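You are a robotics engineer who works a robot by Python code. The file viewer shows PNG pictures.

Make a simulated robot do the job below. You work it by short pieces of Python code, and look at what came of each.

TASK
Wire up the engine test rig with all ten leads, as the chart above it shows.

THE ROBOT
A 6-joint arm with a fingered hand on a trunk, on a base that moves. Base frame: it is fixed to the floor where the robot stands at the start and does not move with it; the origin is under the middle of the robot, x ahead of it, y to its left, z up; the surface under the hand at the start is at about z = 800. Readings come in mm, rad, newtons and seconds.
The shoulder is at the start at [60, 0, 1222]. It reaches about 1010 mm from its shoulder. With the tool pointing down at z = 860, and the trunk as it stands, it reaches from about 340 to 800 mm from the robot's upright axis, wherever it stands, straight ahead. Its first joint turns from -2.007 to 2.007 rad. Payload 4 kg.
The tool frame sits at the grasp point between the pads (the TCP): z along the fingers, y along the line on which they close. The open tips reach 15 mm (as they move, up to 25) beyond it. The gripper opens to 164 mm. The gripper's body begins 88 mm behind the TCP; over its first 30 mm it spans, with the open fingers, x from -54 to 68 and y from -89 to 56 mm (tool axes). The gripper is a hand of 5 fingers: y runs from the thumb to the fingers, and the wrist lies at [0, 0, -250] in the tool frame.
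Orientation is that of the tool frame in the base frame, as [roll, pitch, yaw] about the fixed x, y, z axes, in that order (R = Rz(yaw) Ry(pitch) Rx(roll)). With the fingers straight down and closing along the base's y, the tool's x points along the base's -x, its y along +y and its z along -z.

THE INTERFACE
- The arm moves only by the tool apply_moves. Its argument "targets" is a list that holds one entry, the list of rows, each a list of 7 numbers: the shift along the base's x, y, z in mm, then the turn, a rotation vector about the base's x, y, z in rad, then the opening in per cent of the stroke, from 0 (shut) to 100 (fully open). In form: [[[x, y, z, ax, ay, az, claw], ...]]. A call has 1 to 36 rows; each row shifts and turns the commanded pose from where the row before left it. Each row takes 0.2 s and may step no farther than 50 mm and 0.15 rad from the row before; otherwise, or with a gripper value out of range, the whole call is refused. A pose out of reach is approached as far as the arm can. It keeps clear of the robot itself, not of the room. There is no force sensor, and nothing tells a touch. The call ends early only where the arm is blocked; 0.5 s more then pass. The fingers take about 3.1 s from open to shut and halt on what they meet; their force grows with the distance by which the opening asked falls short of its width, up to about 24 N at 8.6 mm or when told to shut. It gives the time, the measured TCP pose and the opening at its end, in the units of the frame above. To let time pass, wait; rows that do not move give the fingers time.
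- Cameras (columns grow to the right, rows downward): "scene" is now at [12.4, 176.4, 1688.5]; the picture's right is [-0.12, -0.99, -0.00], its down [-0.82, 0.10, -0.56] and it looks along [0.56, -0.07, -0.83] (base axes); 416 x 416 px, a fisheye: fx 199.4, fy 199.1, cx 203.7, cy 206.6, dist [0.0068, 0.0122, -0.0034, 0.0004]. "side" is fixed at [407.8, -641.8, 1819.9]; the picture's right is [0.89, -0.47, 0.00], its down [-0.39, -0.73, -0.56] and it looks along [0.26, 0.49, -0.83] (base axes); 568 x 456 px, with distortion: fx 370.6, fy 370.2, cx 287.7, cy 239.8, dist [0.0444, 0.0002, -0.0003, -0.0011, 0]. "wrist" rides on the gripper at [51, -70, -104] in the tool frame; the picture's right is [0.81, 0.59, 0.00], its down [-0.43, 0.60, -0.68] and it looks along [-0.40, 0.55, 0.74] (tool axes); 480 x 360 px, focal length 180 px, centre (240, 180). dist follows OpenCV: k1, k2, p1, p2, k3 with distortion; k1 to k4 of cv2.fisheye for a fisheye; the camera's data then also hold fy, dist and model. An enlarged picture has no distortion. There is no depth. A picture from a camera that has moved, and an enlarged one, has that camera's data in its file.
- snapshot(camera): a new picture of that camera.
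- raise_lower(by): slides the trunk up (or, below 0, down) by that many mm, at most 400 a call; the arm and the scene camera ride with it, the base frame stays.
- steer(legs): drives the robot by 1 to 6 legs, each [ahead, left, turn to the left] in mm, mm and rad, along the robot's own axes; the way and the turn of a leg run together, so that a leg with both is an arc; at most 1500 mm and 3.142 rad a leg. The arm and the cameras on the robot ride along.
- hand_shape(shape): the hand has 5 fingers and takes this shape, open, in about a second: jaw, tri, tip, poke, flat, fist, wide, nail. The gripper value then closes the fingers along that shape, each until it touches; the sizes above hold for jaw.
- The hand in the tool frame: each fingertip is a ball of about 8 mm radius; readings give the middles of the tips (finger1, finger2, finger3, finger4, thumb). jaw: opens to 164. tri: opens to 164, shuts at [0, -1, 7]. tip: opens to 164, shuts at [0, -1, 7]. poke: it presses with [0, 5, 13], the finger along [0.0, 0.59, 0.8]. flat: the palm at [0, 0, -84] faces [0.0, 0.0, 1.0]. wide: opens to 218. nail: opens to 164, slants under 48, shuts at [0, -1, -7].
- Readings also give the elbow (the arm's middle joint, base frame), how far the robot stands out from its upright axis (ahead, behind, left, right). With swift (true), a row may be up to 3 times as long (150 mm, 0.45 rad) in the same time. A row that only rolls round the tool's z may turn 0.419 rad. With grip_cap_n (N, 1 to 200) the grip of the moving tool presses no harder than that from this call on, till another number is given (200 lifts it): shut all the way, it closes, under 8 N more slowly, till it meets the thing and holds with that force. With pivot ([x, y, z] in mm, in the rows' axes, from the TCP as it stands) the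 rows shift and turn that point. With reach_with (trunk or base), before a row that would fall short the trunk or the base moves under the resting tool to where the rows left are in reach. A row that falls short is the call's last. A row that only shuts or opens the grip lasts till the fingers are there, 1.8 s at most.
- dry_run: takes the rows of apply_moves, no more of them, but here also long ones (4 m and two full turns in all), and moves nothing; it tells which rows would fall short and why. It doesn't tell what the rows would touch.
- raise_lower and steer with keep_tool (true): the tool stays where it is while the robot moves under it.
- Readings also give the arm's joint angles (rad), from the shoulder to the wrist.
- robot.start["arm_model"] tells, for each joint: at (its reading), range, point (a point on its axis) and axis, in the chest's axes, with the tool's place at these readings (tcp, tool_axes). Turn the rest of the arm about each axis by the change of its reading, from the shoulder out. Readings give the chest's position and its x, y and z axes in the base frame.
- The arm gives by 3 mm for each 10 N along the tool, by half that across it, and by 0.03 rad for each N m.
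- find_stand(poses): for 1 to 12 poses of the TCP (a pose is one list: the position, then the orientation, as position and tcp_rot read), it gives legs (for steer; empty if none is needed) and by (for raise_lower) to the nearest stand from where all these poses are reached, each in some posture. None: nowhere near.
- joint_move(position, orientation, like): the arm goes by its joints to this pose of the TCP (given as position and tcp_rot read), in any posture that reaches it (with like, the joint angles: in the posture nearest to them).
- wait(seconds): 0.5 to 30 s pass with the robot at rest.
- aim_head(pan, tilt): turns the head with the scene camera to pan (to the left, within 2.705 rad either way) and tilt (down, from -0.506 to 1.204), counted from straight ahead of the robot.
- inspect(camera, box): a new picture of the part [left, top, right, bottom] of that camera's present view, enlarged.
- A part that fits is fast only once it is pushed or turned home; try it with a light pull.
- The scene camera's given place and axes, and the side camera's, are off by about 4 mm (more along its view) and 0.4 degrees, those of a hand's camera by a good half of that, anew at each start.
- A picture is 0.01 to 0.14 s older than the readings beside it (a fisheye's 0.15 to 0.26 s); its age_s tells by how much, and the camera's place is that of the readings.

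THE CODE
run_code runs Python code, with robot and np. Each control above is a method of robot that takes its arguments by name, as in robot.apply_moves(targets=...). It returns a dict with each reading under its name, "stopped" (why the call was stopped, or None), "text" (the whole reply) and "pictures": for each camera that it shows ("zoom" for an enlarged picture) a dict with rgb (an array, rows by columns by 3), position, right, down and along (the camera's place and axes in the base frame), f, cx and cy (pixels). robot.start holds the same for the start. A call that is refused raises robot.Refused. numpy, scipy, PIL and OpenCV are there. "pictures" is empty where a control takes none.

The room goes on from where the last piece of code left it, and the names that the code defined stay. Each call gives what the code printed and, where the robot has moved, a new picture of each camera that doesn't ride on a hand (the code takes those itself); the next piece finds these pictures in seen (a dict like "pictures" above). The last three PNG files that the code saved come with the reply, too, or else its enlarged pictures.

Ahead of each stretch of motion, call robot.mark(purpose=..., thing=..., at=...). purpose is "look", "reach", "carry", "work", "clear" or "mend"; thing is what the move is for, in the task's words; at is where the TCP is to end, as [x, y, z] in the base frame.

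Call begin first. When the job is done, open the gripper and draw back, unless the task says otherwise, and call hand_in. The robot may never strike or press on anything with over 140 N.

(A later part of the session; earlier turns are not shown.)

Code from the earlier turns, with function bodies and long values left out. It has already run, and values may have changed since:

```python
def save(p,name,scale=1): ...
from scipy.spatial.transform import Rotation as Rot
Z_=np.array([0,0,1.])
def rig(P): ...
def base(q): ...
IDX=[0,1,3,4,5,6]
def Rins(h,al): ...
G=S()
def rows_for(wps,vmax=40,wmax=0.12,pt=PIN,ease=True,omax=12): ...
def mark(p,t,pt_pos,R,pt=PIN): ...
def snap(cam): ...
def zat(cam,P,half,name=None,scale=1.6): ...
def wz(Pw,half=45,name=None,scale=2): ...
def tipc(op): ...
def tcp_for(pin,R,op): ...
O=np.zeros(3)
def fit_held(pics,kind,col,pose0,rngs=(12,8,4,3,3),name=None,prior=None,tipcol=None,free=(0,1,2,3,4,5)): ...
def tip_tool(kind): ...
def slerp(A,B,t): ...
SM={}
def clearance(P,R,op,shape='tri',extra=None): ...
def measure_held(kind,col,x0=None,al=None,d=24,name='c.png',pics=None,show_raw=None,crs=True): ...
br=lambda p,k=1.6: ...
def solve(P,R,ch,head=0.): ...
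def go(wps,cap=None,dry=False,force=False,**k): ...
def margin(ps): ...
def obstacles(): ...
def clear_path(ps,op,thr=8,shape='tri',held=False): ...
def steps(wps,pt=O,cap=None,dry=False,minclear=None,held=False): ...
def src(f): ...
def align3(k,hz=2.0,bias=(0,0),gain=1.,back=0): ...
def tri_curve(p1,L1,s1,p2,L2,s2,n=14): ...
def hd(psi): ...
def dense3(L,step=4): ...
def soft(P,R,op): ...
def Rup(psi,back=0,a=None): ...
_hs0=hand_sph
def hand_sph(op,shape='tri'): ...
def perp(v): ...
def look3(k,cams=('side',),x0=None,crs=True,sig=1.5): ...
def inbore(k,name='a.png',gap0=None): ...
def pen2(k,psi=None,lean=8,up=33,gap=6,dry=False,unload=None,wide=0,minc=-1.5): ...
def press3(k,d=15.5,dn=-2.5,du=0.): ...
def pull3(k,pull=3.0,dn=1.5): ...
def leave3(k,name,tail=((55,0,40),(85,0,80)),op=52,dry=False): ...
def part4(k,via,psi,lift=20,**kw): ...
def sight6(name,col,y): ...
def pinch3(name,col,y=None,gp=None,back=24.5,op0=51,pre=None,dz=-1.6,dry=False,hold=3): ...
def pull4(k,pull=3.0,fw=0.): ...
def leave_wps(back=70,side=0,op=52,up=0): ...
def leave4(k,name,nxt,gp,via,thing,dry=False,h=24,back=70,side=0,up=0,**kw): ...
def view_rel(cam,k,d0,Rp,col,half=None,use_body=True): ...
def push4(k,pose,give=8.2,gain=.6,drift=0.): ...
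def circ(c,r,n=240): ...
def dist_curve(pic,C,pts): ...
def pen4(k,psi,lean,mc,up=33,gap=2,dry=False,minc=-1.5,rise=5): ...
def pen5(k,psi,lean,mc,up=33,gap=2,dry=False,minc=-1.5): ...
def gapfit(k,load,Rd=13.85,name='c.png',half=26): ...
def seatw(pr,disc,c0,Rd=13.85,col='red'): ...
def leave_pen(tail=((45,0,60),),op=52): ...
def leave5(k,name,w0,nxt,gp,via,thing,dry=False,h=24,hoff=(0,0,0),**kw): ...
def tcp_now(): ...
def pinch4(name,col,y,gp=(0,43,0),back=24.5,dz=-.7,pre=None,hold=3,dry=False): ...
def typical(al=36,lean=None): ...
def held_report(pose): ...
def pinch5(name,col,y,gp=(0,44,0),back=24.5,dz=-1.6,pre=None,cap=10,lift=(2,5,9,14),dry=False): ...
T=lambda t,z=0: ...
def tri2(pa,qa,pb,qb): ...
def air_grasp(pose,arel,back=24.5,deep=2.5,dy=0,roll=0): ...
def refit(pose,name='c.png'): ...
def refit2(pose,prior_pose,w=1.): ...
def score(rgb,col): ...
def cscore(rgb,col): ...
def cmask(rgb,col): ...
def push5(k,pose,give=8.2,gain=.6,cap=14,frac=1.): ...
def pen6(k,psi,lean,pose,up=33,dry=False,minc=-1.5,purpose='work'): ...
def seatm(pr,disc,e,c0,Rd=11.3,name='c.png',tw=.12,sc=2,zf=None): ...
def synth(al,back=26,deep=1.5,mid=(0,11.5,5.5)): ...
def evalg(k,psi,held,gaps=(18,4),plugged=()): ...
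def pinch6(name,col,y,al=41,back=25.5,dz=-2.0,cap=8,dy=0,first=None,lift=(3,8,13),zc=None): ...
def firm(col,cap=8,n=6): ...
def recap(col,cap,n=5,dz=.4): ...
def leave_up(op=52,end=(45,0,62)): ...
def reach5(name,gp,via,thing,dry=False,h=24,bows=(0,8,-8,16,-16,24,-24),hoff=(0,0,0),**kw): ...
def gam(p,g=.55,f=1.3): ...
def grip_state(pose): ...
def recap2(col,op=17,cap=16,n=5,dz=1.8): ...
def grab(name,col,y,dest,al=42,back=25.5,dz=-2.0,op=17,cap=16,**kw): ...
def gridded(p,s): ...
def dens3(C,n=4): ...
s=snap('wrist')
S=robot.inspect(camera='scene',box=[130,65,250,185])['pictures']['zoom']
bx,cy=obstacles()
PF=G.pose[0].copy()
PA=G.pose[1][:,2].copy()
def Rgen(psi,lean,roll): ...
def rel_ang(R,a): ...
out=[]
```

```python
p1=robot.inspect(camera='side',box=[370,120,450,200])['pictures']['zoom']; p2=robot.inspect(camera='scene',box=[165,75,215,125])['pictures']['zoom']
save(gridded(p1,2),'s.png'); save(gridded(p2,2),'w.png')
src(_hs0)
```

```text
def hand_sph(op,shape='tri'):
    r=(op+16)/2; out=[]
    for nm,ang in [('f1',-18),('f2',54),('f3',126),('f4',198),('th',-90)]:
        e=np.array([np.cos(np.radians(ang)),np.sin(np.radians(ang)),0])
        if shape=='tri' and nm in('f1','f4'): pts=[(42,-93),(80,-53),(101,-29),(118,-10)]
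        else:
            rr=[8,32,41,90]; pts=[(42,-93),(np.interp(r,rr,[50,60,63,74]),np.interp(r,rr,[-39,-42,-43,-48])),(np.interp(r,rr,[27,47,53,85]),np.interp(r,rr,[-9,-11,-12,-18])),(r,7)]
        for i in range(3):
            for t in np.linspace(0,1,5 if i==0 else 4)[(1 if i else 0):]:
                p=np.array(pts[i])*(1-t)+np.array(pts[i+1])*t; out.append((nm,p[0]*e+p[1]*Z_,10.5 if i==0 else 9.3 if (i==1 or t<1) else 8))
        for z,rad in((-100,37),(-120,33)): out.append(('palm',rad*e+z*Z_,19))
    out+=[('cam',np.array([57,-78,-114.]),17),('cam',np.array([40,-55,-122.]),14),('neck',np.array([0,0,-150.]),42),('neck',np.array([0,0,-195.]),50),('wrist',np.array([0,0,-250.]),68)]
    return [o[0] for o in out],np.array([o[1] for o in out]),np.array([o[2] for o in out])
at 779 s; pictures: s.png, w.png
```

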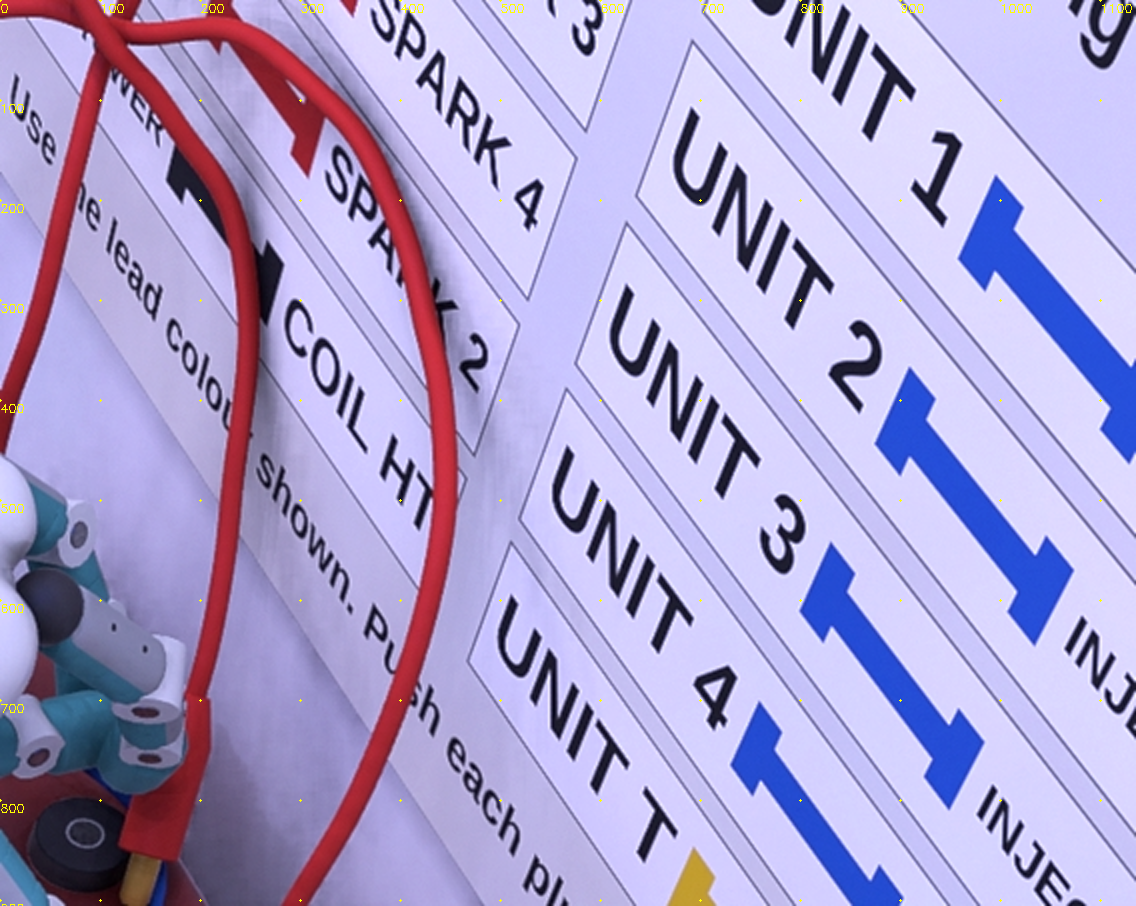

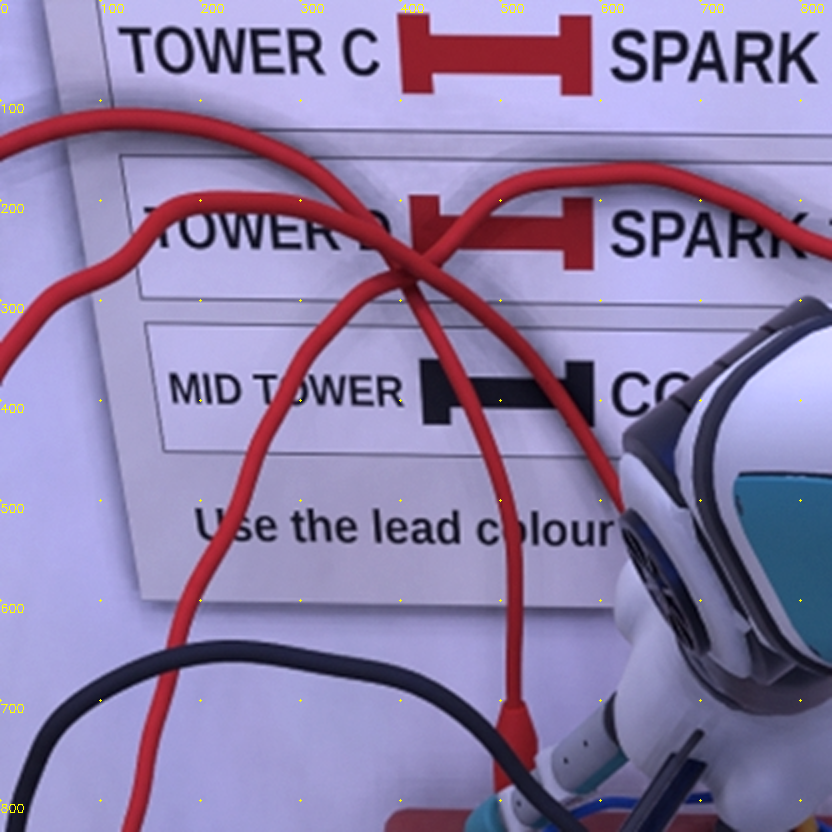

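```python
def tri1(a,b):
    return tri_curve(p1,np.array([a,np.add(a,.1)],float),2,p2,np.array([b,np.add(b,.1)],float),2,n=2)[0].round(1)
print(tri1((308,176),(593,270))); print(tri1((283,263),(593,362))); print(tri1((167,184),(423,423))); print(tri1((299,322),(632,395))); print(tri1((339,172),(625,235)))
print(tri1((85,833),(0,0)))
print(tri1((198,696),(620,510)))
```

```text
[1059.2  155.8 1077.8    2. ]
[1059.   155.9 1048.7    1.7]
[1059.9  217.1 1026.4    0.3]
[1059.1  142.4 1038.6    3.2]
[1060.   144.8 1088.1    1.5]
[ 957.5  179.8 1083.8  343.7]
[1039.   122.2  976.4   72.3]
at 779 s; pictures: none, as the robot has not moved
```

```python
_obs3=obstacles
def obstacles():
    bx,cy=_obs3(); return [(k,(1057,a[1]),b,c) if k=='wall' else (k,a,b,c) for k,a,b,c in bx],cy
out=[]
for psi in range(20,51,3):
    for lean in range(4,25,3):
        for roll in range(0,25,2):
            R=Rgen(psi,lean,roll); al,sk=rel_ang(R,PA)
            if abs(sk)>3 or al>60: continue
            pin=PF-PA*27.5; e=np.cross(PA,R[:,0]); e*=np.sign(e@R[:,1]); pin=pin+e*2.5; c={}
            for op,shape_op in ((46,46),(32,17)):
                P=pin-R@tipc(op)
                for k,d in clearance(P,R,shape_op).items(): c[k]=min(c.get(k,99),d)
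            cs=sorted(c.items(),key=lambda a:a[1]); m,q=solve(P,R,G.chest); out.append((cs[0][1],psi,lean,roll,al,sk,['%s-%s %.0f'%(*a,b) for a,b in cs[:4]],round(m,2),q[IDX].round(2)))
for o in sorted(out,key=lambda o:-(min(o[0],5)-.25*o[4]))[:14]: print('  %.1f psi %d lean %d roll %d alpha %.0f skew %.0f'%o[:6],*o[6:])
```

```text
4.3 psi 35 lean 16 roll 10 alpha 57 skew -1 ['f3-wall 4', 'f1-cover 5', 'f4-bootS3 10', 'th-cover 11'] 0.23 [-0.01  0.91  0.72 -0.03  1.18 -0.46]
  4.1 psi 38 lean 16 roll 12 alpha 58 skew 2 ['f1-cover 4', 'f3-wall 5', 'f4-wall 9', 'th-cover 11'] 0.27 [-0.01  0.89  0.76 -0.05  1.14 -0.51]
  3.1 psi 35 lean 13 roll 12 alpha 54 skew 0 ['f3-wall 3', 'f1-cover 4', 'f4-bootS3 12', 'f2-S2 13'] 0.16 [-0.03  0.96  0.63 -0.1   1.26 -0.44]
  2.2 psi 32 lean 10 roll 14 alpha 51 skew -0 ['f1-cover 2', 'f3-wall 2', 'f4-bootS3 10', 'f2-S2 13'] 0.04 [-0.05  1.04  0.48 -0.17  1.37 -0.36]
  2.6 psi 32 lean 13 roll 12 alpha 54 skew -2 ['f1-cover 3', 'f3-wall 4', 'f4-bootS3 8', 'f4-plugS3 12'] 0.14 [-0.04  0.97  0.62 -0.11  1.27 -0.37]
  1.1 psi 32 lean 7 roll 16 alpha 48 skew 1 ['f3-wall 1', 'f1-cover 2', 'f2-S2 12', 'f4-bootS3 12'] -0.02 [-0.07  1.14  0.3  -0.22  1.49 -0.36]
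  3.6 psi 38 lean 16 roll 10 alpha 58 skew 0 ['f3-wall 4', 'f1-cover 6', 'f4-wall 9', 'th-cover 11'] 0.23 [-0.    0.91  0.72 -0.01  1.18 -0.53]
  1.9 psi 35 lean 10 roll 14 alpha 51 skew 2 ['f3-wall 2', 'f1-cover 4', 'f2-S2 13', 'f4-bootS3 14'] 0.07 [-0.05  1.02  0.51 -0.15  1.35 -0.42]
  3.2 psi 35 lean 16 roll 8 alpha 57 skew -3 ['f3-wall 3', 'f1-cover 7', 'f4-bootS3 9', 'th-cover 11'] 0.2 [ 0.    0.93  0.68  0.    1.22 -0.48]
  2.6 psi 38 lean 13 roll 12 alpha 55 skew 2 ['f3-wall 3', 'f1-cover 6', 'f4-wall 10', 'f2-S2 13'] 0.16 [-0.02  0.96  0.64 -0.08  1.25 -0.5 ]
  0.5 psi 29 lean 7 roll 14 alpha 47 skew -2 ['f3-wall 0', 'f1-cover 3', 'f4-bootS3 8', 'f1-plugI1 10'] -0.18 [-0.07  1.16  0.26 -0.2   1.53 -0.31]
  -0.3 psi 29 lean 4 roll 18 alpha 44 skew 1 ['f1-cover -0', 'f3-wall -0', 'f1-plugI1 9', 'f4-bootS3 11'] -0.17 [-0.09  1.33 -0.04 -0.28  1.69 -0.33]
  1.3 psi 32 lean 10 roll 12 alpha 51 skew -2 ['f3-wall 1', 'f1-cover 5', 'f4-bootS3 10', 'f2-S2 13'] -0.0 [-0.04  1.08  0.41 -0.13  1.42 -0.38]
  -0.6 psi 26 lean 4 roll 16 alpha 43 skew -3 ['f3-wall -1', 'f1-cover 2', 'f1-plugI1 5', 'f4-bootS3 6'] -0.24 [-0.09  1.3  -0.   -0.25  1.7  -0.27]
at 779 s; pictures: none, as the robot has not moved
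```

```python
def regrasp_pose(F,A,psi=35,lean=15,back=27.5,deep=2.5):
    ro=min(np.arange(-10,30,.5),key=lambda r:abs(rel_ang(Rgen(psi,lean,r),A)[1])); R=Rgen(psi,lean,ro); e=np.cross(A,R[:,0]); e*=np.sign(e@R[:,1])
    return F-A*back+e*deep,R,e,ro
pin,Rg,e,ro=regrasp_pose(PF,PA); print(rig(pin),rig(e),ro,rel_ang(Rg,PA))
R0=G.cR; m0=G.cP+R0@np.array([0,7,5.]); m1=pin-e*25
wp=[]
for s,o,up in [(.0,12,4),(.12,23,10),(.3,34,15),(.5,46,17),(.7,48,15),(.88,48,8),(1,48,0)]:
    R=slerp(R0,Rg,s); wp.append((tcp_for(m0+(m1-m0)*s+[0,0,up]+base([-4*np.sin(np.pi*s),0,0]),R,o),R,o))
rows,ps=rows_for(wp,pt=O,wmax=.1); ops=[r_[6]*1.64 for r_ in rows]; G.penmode=False
print(clear_path(ps,ops,thr=10),np.round(margin(ps),2)); 
ex=np.array([PF-PA*d for d in (4,12,20,28,36,43)])
for (P,R),o in zip(ps,ops):
    nm,C_,rad=hand_sph(max(o,22)); Q=C_@R.T+P; d=np.linalg.norm(Q[:,None]-ex[None],axis=2).min(1)-rad-8.4; i=d.argmin(); print(round(o),nm[i],d[i].round(1),soft(P,R,max(o,22)),rig(P+R@np.array([113,-37,-12.])).round(0))
```

```text
[1020.57   87.64  940.32] [ 0.69  0.32 -0.64] 12.0 (np.float64(56.23286401291814), np.float64(0.03369799049483333))
  near: {'f1-bootI1': (2.2, 4)}
2.2 [0.28 0.39 0.2 ]
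8 f2 13.2 {'f1-b4': -3} [950. 201. 939.]
17 f2 17.5 {'f1-b4': -4} [942. 198. 941.]
26 f2 20.9 {'f1-b4': -8} [931. 192. 941.]
33 f2 23.0 {'f1-b4': -9} [920. 185. 942.]
41 f2 24.5 {'f1-b4': -6} [910. 177. 942.]
46 f2 24.7 {'f1-b4': 4} [902. 169. 942.]
47 f2 23.6 {} [896. 160. 942.]
48 f2 21.8 {} [892. 151. 942.]
48 f2 17.9 {} [888. 142. 939.]
48 f2 14.8 {} [887. 136. 937.]
48 f3 12.9 {} [886. 133. 935.]
at 779 s; pictures: none, as the robot has not moved
```

```python
best=None
for psi0 in np.arange(-6,6,.5):
    for l0 in np.arange(42,52,.5):
        for r0 in np.arange(-3,3,.5):
            d=Rot.from_matrix(Rgen(psi0,l0,r0)@R0.T).magnitude()
            if best is None or d<best[0]: best=(d,psi0,l0,r0)
print(best); _,psi0,l0,r0=best
wp=[]
for s,sp,sl,sr,o,up in [(0,0,0,0,12,5),(.1,0,.2,0,23,14),(.2,.03,.45,0,34,22),(.35,.15,.7,0,44,27),(.5,.4,.85,0,48,28),(.7,.7,.95,.15,48,24),(.9,.93,1,.6,48,13),(1,1,1,1,48,0)]:
    R=R0 if s==0 else Rgen(psi0+(35-psi0)*sp,l0+(15-l0)*sl,r0+(ro-r0)*sr); wp.append((tcp_for(m0+(m1-m0)*s+[0,0,up]+base([-6*np.sin(np.pi*s),0,0]),R,o),R,o))
rows,ps=rows_for(wp,pt=O,wmax=.11); ops=[r_[6]*1.64 for r_ in rows]
print(clear_path(ps,ops,thr=10),np.round(margin(ps),2)); 
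for (P,R),o in zip(ps,ops):
    nm,C_,rad=hand_sph(max(o,22)); Q=C_@R.T+P; d=np.linalg.norm(Q[:,None]-ex[None],axis=2).min(1)-rad-8.4; i=d.argmin(); print(round(o),nm[i],d[i].round(1),soft(P,R,max(o,22)),rig(P+R@np.array([113,-37,-12.])).round(0),rig(P+R@np.array([-113,-37,-12.])).round(0))
```

```text
(0.004824278844369748, np.float64(0.0), np.float64(46.5), np.float64(1.5))
99 [0.18 0.39 0.16]
8 f2 13.4 {'f1-b4': -2} [950. 201. 940.] [950. -25. 945.]
17 f2 18.6 {'f1-b4': 1} [945. 200. 946.] [945. -26. 952.]
27 f2 23.9 {} [938. 199. 956.] [940. -27. 962.]
35 f2 28.0 {} [931. 198. 966.] [937. -28. 972.]
42 f2 31.5 {} [921. 193. 973.] [939. -32. 979.]
46 f2 33.1 {} [911. 186. 978.] [947. -37. 984.]
48 f2 33.7 {} [901. 177. 980.] [958. -42. 986.]
48 f2 32.3 {} [894. 166. 978.] [972. -46. 988.]
48 f2 29.2 {} [888. 154. 973.] [987. -48. 989.]
48 f2 23.1 {} [885. 143. 960.] [1002.  -49.  988.]
48 f2 17.0 {} [885. 136. 945.] [1009.  -49.  985.]
48 f3 12.9 {} [886. 133. 935.] [1013.  -48.  982.]
at 779 s; pictures: none, as the robot has not moved
```

```python
mark('mend',G.thing,tcp_for(pin,Rg,32),Rg,O)
go(wp,pt=O,wmax=.11)
def sight_air(F,A,col='red'):
    Rp=np.stack([perp(A)[0],np.cross(A,perp(A)[0]),A],1); pic=wz(F-A*14,48)
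    pose=fit_held([pic],'round',col,(F,Rp),rngs=(14,8,5,3,3),name='c.png',tipcol='gold',free=(0,1,2,3,4)); print('  face',rig(pose[0]),'axis',rig(pose[1][:,2]),G.fitres); return pose
pose=sight_air(PF,PA)
S=zat('side',base(SM['S2']+[10,0,40]),45); save(br(S,1.3),'s.png',1.8)
s=snap('wrist'); save(br(s,1.3),'w.png',2)
```

```text
rows 12 q end [-0.01  0.79  0.89 -0.08  1.13 -0.45] min|J6| 0.39 max step 0.16
t 782.1 stopped None | tcp rig [977.66  63.67 957.3 ] meas-cmd [-3.57 -0.62  0.8 ] rot [-1.3  7.7  6.5] w 48.5 q [-0.01  0.78  0.91 -0.08  1.14 -0.46]
   tips [[104.8, -33.5, -3.6], [18.5, 24.6, 6.2], [-19.2, 25.9, 6.3], [-112.4, -37.3, -11.5], [0.2, -32.8, 6.5]]
  face [1006.12   71.17  922.45] axis [-0.46 -0.54 -0.71] (np.float64(0.13), 218)
at 782 s; pictures: scene, side, c.png, s.png, w.png
```

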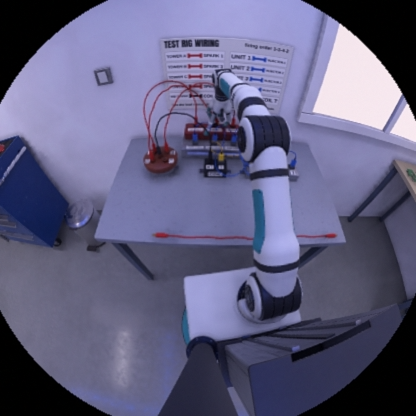

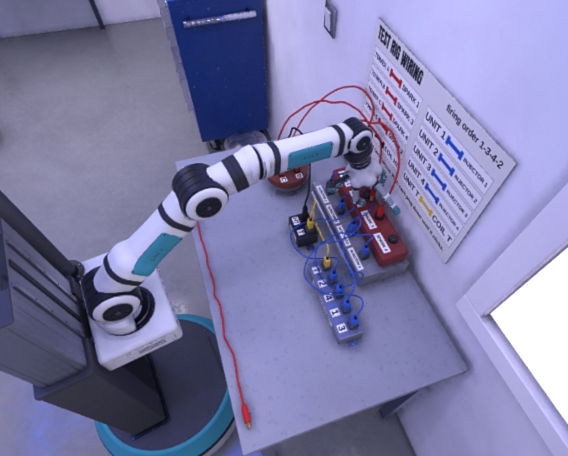

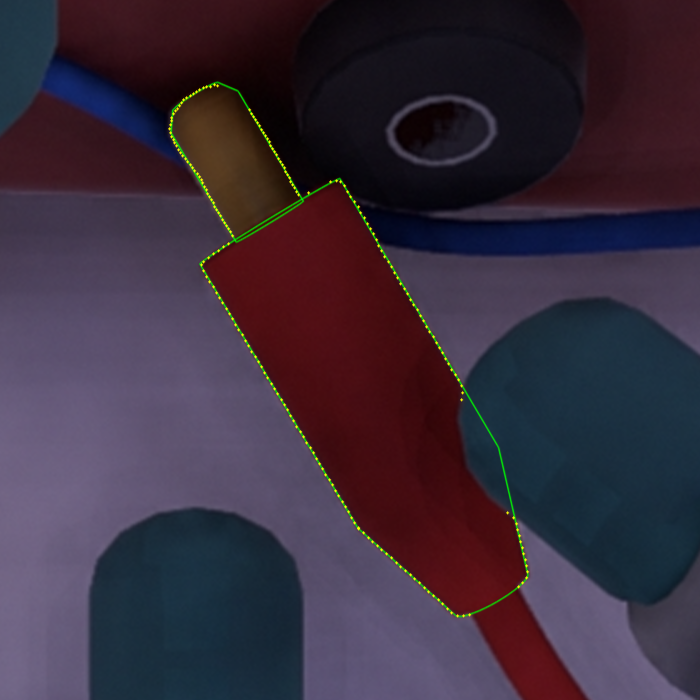

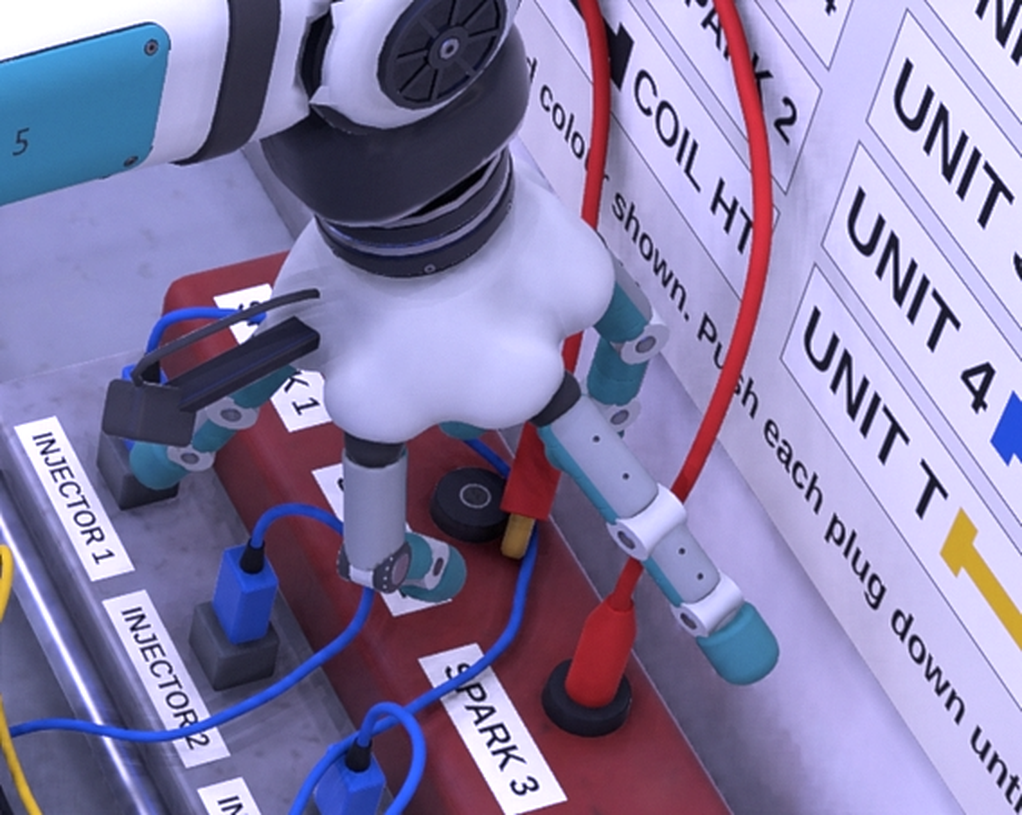

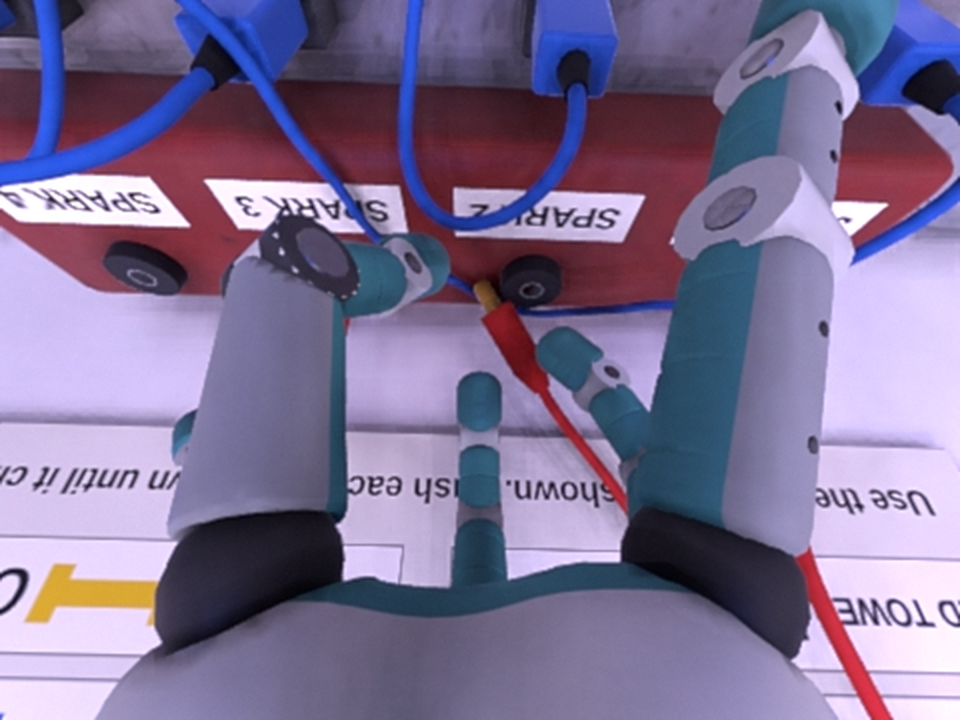

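```python
PF,PA=pose[0].copy(),pose[1][:,2].copy()
pin,Rg,e,ro=regrasp_pose(PF,PA,psi=36,lean=15,back=26.5,deep=2.2); print(rig(pin),rig(e),ro,rel_ang(Rg,PA))
W=lambda z,t,o:(tcp_for(pin-e*z,Rg,t),Rg,o)
wp=[W(17,48,48),W(9,48,48),W(3,48,48),W(1.2,44,44),W(.3,37.5,37),W(0,33,31),W(0,32,26),W(0,32,26)]
ps=steps(wp,pt=O,dry=True); m=clear_path(ps,[max(w[2],32) for w in wp],thr=8); print(m,np.round(margin(ps),2))
if m>0.5 and not G.problem:
    steps(wp,pt=O,cap=8)
    pose=measure_held('round','red',al=56,d=26.5,show_raw='a.png'); held_report(pose)
    S=zat('side',base(SM['S2']+[10,0,40]),45); save(br(S,1.3),'s.png',1.8)
```

```text
[1019.81   86.05  939.71] [ 0.68  0.3  -0.67] 13.0 (np.float64(58.49076410838968), np.float64(-0.020981700546024915))
  near: {'f3-wall': (4.0, 6)}
4.0 [0.26 1.12 0.03]
t 786.0 stopped None | tcp rig [999.78  71.77 943.6 ] meas-cmd [-3.17 -2.51  2.2 ] rot [-3.8  8.4  2.5] w 28.3 q [-0.02  0.88  0.77 -0.09  1.17 -0.46]
   tips [[89.9, -29.1, 5.0], [15.4, 14.7, 5.0], [-14.5, 12.4, 4.8], [-90.6, -28.7, 4.0], [-0.6, -14.0, 1.7]]
  held: face [  1.6  -10.    17.59] alpha,lean,roll [57.36  1.28 -0.23] | pinch behind face 26.7 off axis [-0.56  2.01 -0.  ] (np.float64(0.29), 215)
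  face [1000.34   68.9   922.  ] tips in plug [array([ 14.4,   2.8, -27.3]), array([-15.5,   1.2, -26.1]), array([ -2. , -15.5,  -5.2])]
at 786 s; pictures: scene, side, a.png, c.png, s.png
```

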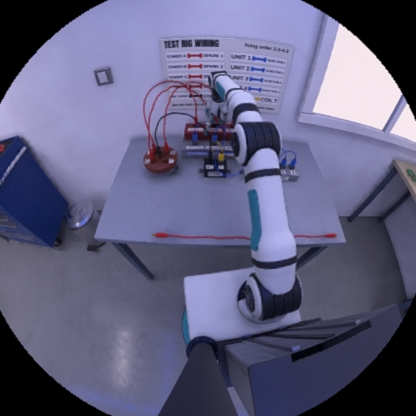

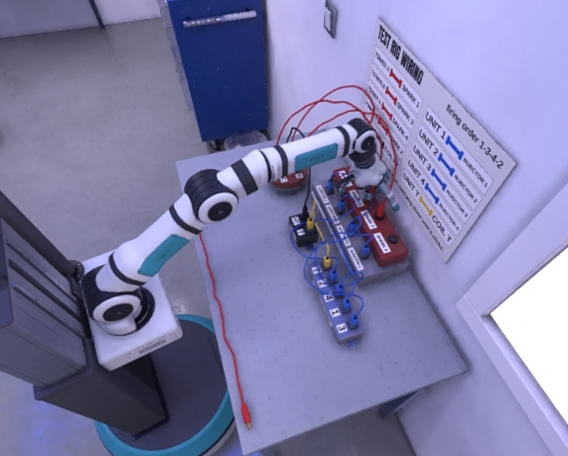

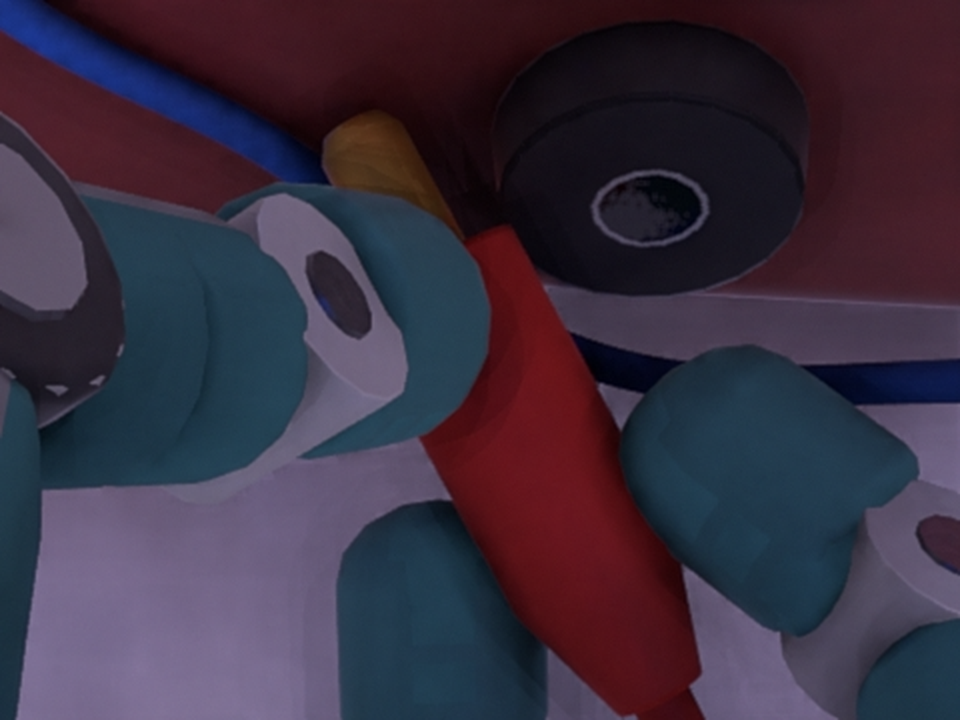

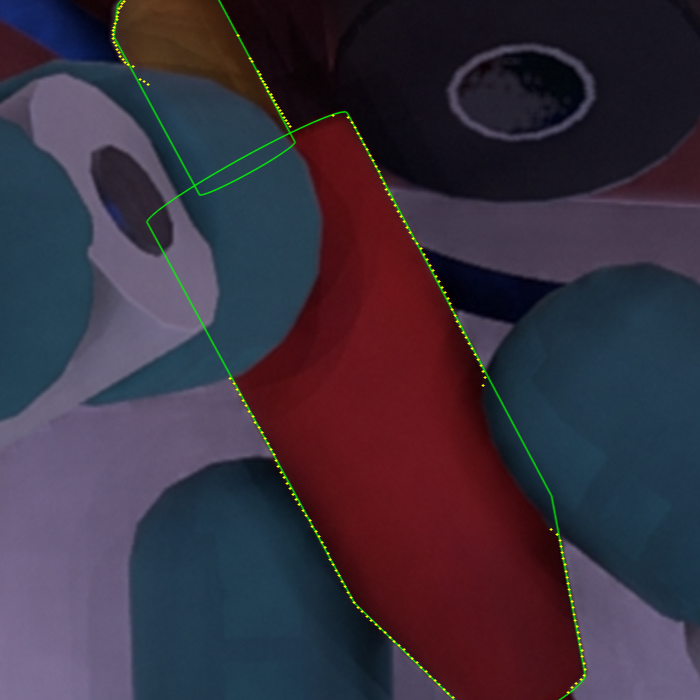

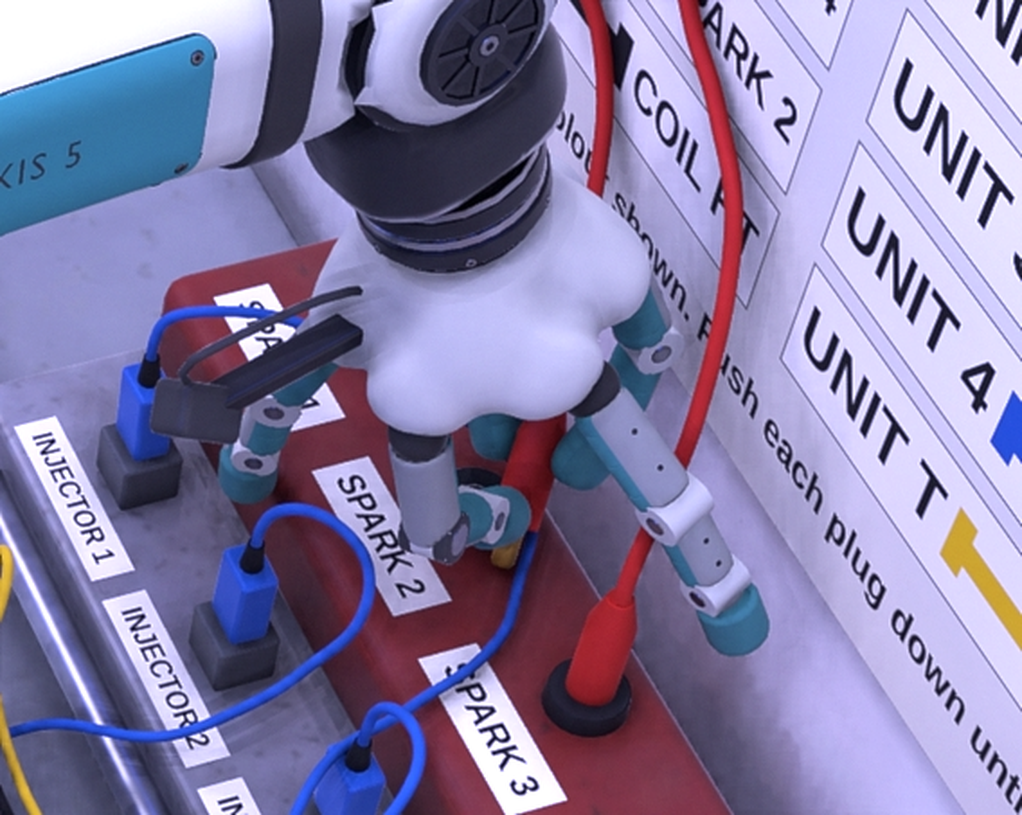

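```python
p=G.cP; R=G.cR; mark('mend',G.thing,p+base([-10,0,26]),R,O)
steps([(p+base(d),R,o) for d,o in [((-.5,.5,4),18),((-3,1,11),10),((-7,1,18),3)]],pt=O,cap=8)
pose=measure_held('round','red',x0=G.hx,show_raw='a.png'); held_report(pose); b,x,o,d=grip_state(pose)
if 0.3<o<5 and 23<b<30:
    pose=recap('red',12,n=6,dz=1.0)
S=zat('side',base(SM['S2']+[10,0,40]),45); save(br(S,1.3),'s.png',1.8)
```

```text
t 787.0 stopped None | tcp rig [993.33  74.82 960.7 ] meas-cmd [-2.61 -0.47  1.3 ] rot [ 0.8 10.5  4.7] w 24.8 q [-0.03  0.85  0.78 -0.09  1.19 -0.46]
   tips [[89.1, -29.1, 4.9], [15.2, 13.4, 4.5], [-14.3, 12.3, 4.4], [-90.6, -28.7, 4.0], [-0.6, -12.1, 2.8]]
  held: face [  1.74 -10.22  18.73] alpha,lean,roll [55.9   1.8  -0.65] | pinch behind face 27.1 off axis [-0.45  1.11 -0.  ] (np.float64(0.34), 266)
  face [993.43  69.93 938.83] tips in plug [array([ 14.3,   1.6, -27.1]), array([-15.2,   0.6, -27.2]), array([ -1.9, -14.3,  -7.4])]
t 789.1 stopped None | tcp rig [993.48  75.14 967.9 ] meas-cmd [-2.46 -0.14  2.5 ] rot [ 0.8 10.5  4.7] w 22.8 q [-0.03  0.85  0.76 -0.09  1.2  -0.46]
   tips [[89.1, -29.1, 4.9], [14.3, 11.0, 3.8], [-13.6, 8.8, 3.6], [-90.4, -28.4, 5.2], [0.1, -9.2, 1.0]]
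  held: face [  1.97 -11.31  20.33] alpha,lean,roll [50.94  2.08  0.09] | pinch behind face 27.0 off axis [-0.64  0.46 -0.  ] (np.float64(0.24), 268)
  face [993.01  69.4  943.  ] tips in plug [array([ 13.3,   1.2, -27.3]), array([-14.6,  -0.3, -26.7]), array([ -1.4, -13.7, -13.9])]
at 789 s; pictures: scene, side, a.png, c.png, s.png
```

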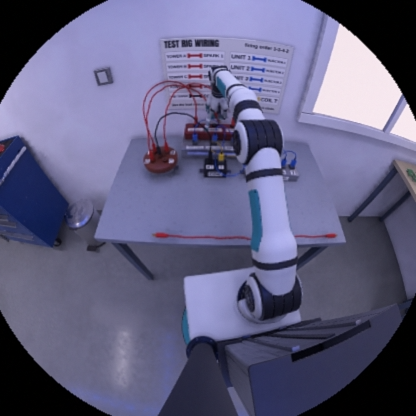

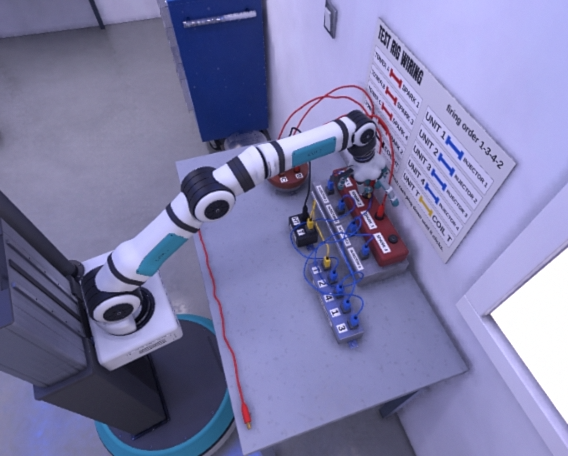

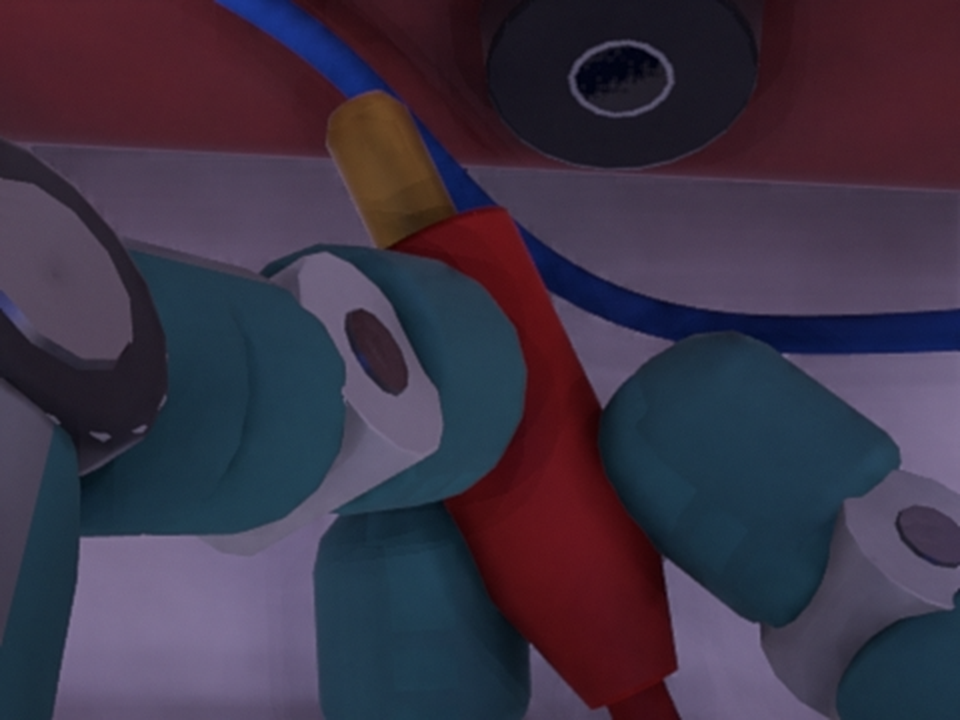

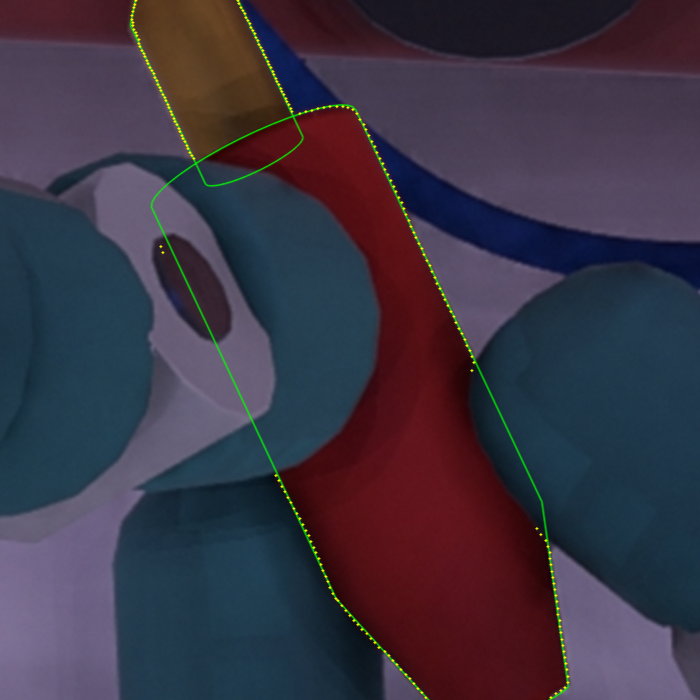

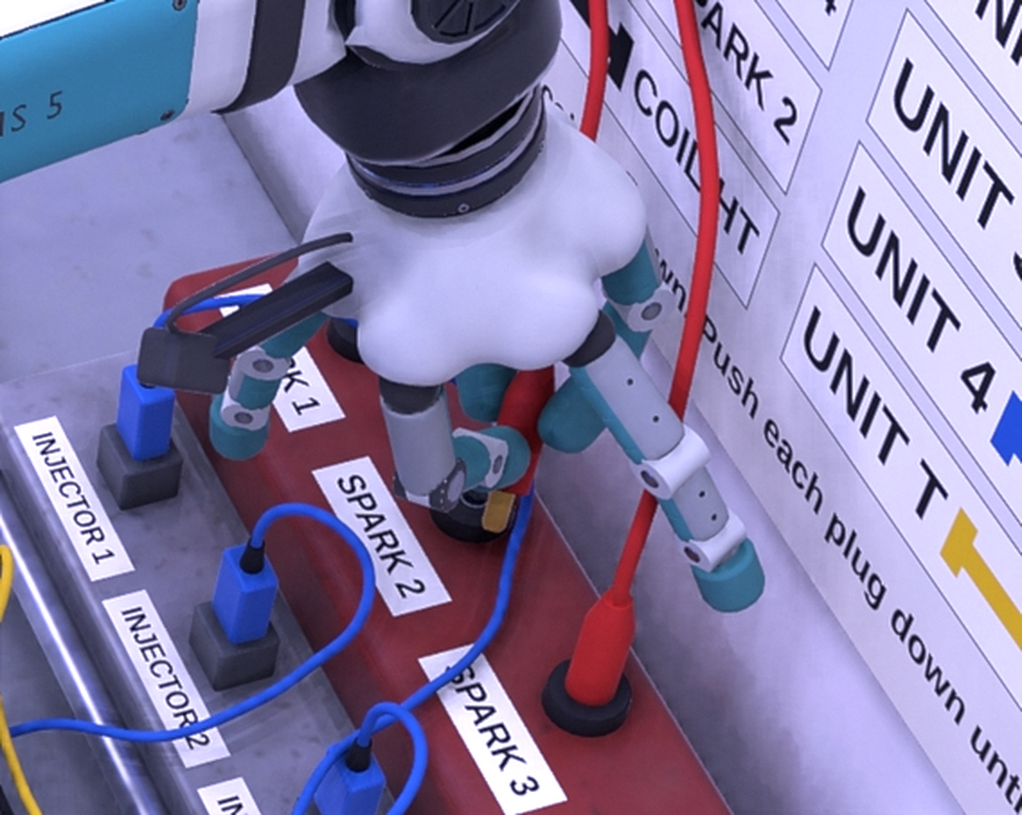

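```python
tt=tip_tool('round'); t0=G.cP+G.cR@tt; R0=G.cR; Ri=Rup(0,2.5); off=np.array([-1.2,-4.5,6.2]); tg=base(SM['S2']+off+[0,0,13]); print(rig(t0),rig(tg),rel_ang(Ri,-Z_))
wp=[(t0+base([-3,2,16]),slerp(R0,Ri,.08),3),(t0+base([-4,10,34]),slerp(R0,Ri,.35),3),(tg+base([-9,-7,44]),slerp(R0,Ri,.7),3),(tg+base([-3,-1,30]),slerp(R0,Ri,.97),3),(tg+base([-1,0,10]),Ri,3),(tg,Ri,3)]
rows,ps=rows_for(wp,pt=tt,wmax=.1,vmax=20); print(clear_path(ps,3,thr=10,held=True),np.round(margin(ps),2))
for P,R in ps: print(soft(P,R,17),rig(P+R@np.array([89,-29,5.])).round(0),rig(P+R@np.array([-89,-29,5.])).round(0))
```

```text
[987.47  62.54 931.18] [995.8  88.9 929.5] (np.float64(48.43728531599928), np.float64(2.082158072212252))
  near: {'f1-plugS1': (8.3, 11)}
8.3 [0.25 0.37 0.19]
{'f4-r2': -6} [924. 130. 942.] [1023.  -13.  982.]
{'f4-r2': 0} [926. 135. 953.] [1016.  -14.  993.]
{} [930. 142. 961.] [1008.  -14.  999.]
{} [934. 148. 967.] [1001.  -13. 1002.]
{'f1-b4': 1} [939. 154. 971.] [ 994.  -12. 1003.]
{'f1-b4': 0} [945. 160. 975.] [ 988.  -11. 1003.]
{'f1-b4': 4} [951. 165. 977.] [ 982.   -9. 1001.]
{} [958. 169. 976.] [978.  -7. 994.]
{} [966. 173. 970.] [974.  -4. 982.]
{'f1-b4': 3} [971. 175. 958.] [972.  -3. 966.]
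{'f1-b4': -5} [972. 176. 944.] [973.  -2. 951.]
{'f1-b4': -8} [973. 176. 938.] [973.  -2. 945.]
at 789 s; pictures: none, as the robot has not moved
```

```python
G.off=off.copy(); G.h=hd(0); G.psi=0; mark('carry',G.thing,base(SM['S2']+off),Ri,tt)
go(wp,pt=tt,wmax=.1,vmax=20)
look3('S2'); held_report(G.pose)
s=snap('wrist'); save(br(s,1.3),'w.png',2)
```

```text
rows 12 q end [-0.08  0.52  1.48 -0.58  0.37  0.68] min|J6| 0.37 max step 0.19
t 791.8 stopped None | tcp rig [985.75  87.1  968.6 ] meas-cmd [-2.99 -0.62  2.3 ] rot [-0.7  1.8  4.2] w 22.7 q [-0.08  0.51  1.49 -0.57  0.37  0.66]
   tips [[89.1, -29.1, 4.9], [14.3, 11.0, 3.8], [-13.6, 8.8, 3.6], [-89.1, -28.6, 5.4], [-0.5, -7.7, 0.6]]
  held: face [  1.78 -11.36  20.34] alpha,lean,roll [51.27  1.96 -0.27] | pinch behind face 27.0 off axis [-0.51  0.32  0.  ] (np.float64(0.14), 257)
   side moves it by [-1.18 -0.44] sigma [0.28 0.34] edges 44 25 rim 40
  wrist alone [-0.77 -0.51 13.52] rim 40 prior [-0.39 -0.65 13.33] | tip - hole [-1.46 -0.16 13.94] misfit 0.9 tilt n,u [-2.93 -0.18] off [ 0.08 -4.56  5.21]
  face [996.38  88.72 944.24] tips in plug [array([ 13.5,   1.2, -27.3]), array([-14.5,  -0.5, -26.7]), array([ -1.7, -13.1, -15.3])]
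at 792 s; pictures: scene, side, c.png, a.png, w.png
```

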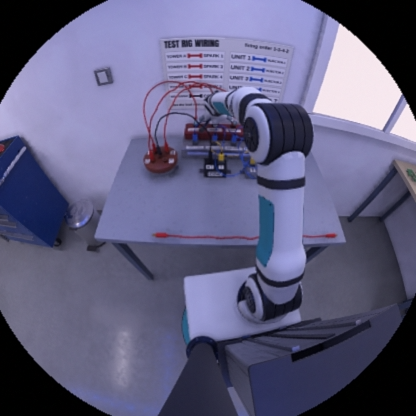

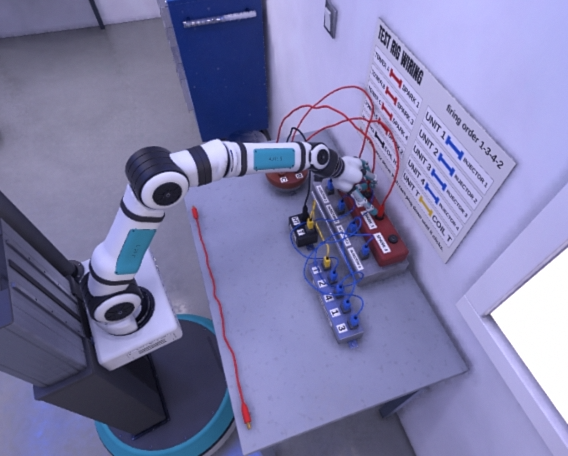

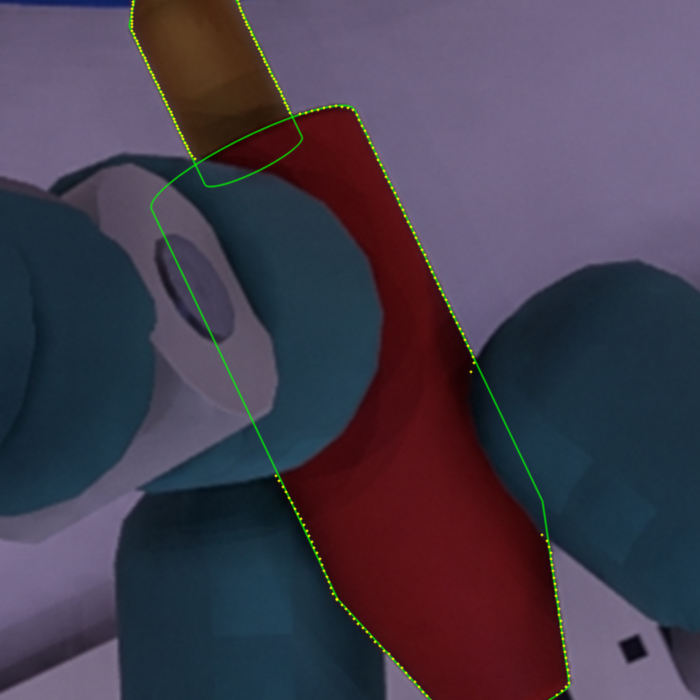

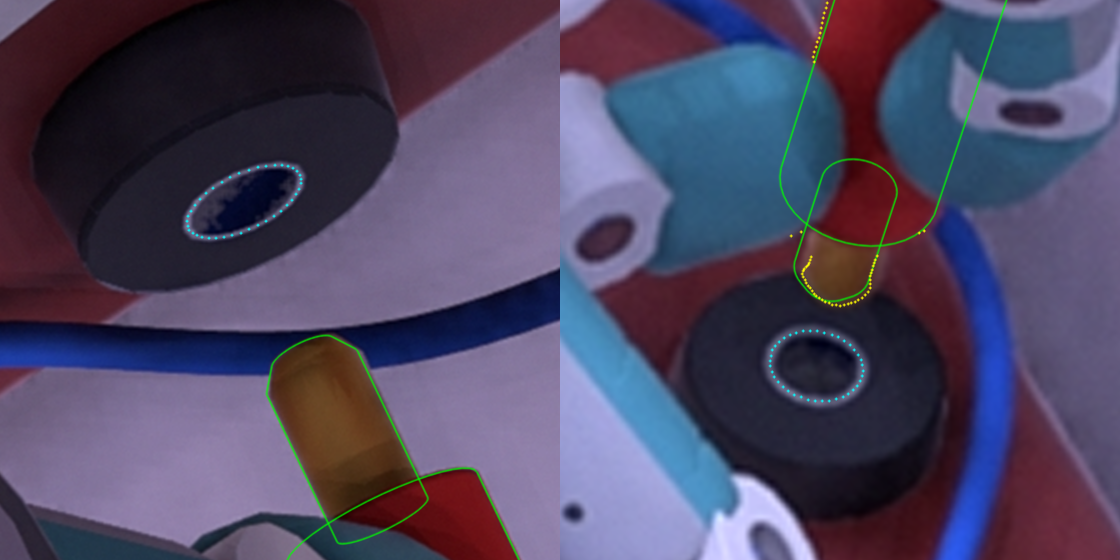

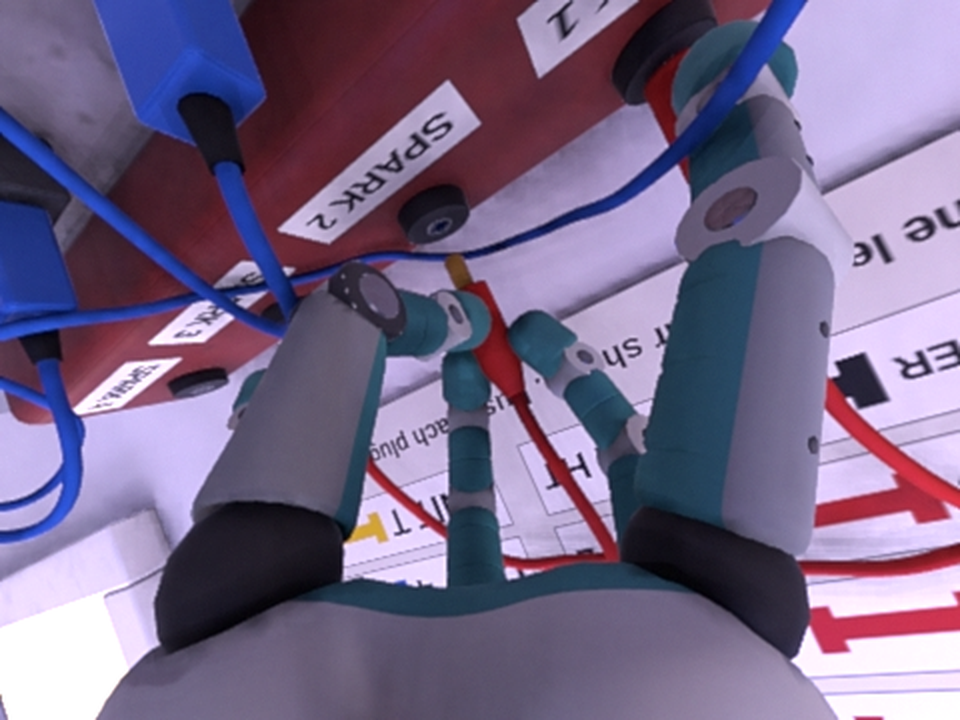

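```python
align3('S2',hz=4,gain=0,bias=(-.6,0))
look3('S2',crs=False); held_report(G.pose)
```

```text
t 793.3 stopped None | tcp rig [986.35  86.48 958.7 ] meas-cmd [-3.25 -1.39  2.35] rot [-2.7  4.8  4.1] w 22.7 q [-0.08  0.52  1.5  -0.59  0.35  0.69]
   tips [[89.1, -29.1, 4.9], [14.3, 11.0, 3.8], [-12.9, 7.0, 3.9], [-89.1, -28.6, 5.4], [-0.5, -7.7, 0.6]]
  held: face [  1.78 -11.22  20.48] alpha,lean,roll [50.73  1.98 -0.11] | pinch behind face 26.2 off axis [-0.17 -0.08  0.  ] (np.float64(0.14), 255)
   side moves it by [ 1.27 -0.19] sigma [0.27 0.27] edges 48 15 rim 30
  wrist alone [-0.78  0.38  4.11] rim 36 prior [-0.44  0.25  3.97] | tip - hole [ 0.78 -0.14  3.58] misfit 0.9 tilt n,u [-2.57 -0.27] off [-1.07 -4.5   5.61]
  face [997.37  88.84 934.27] tips in plug [array([ 13.5,   1.2, -27.3]), array([-13.8,  -1.3, -25.1]), array([ -1.7, -13.2, -15.4])]
at 793 s; pictures: scene, side, c.png, a.png
```

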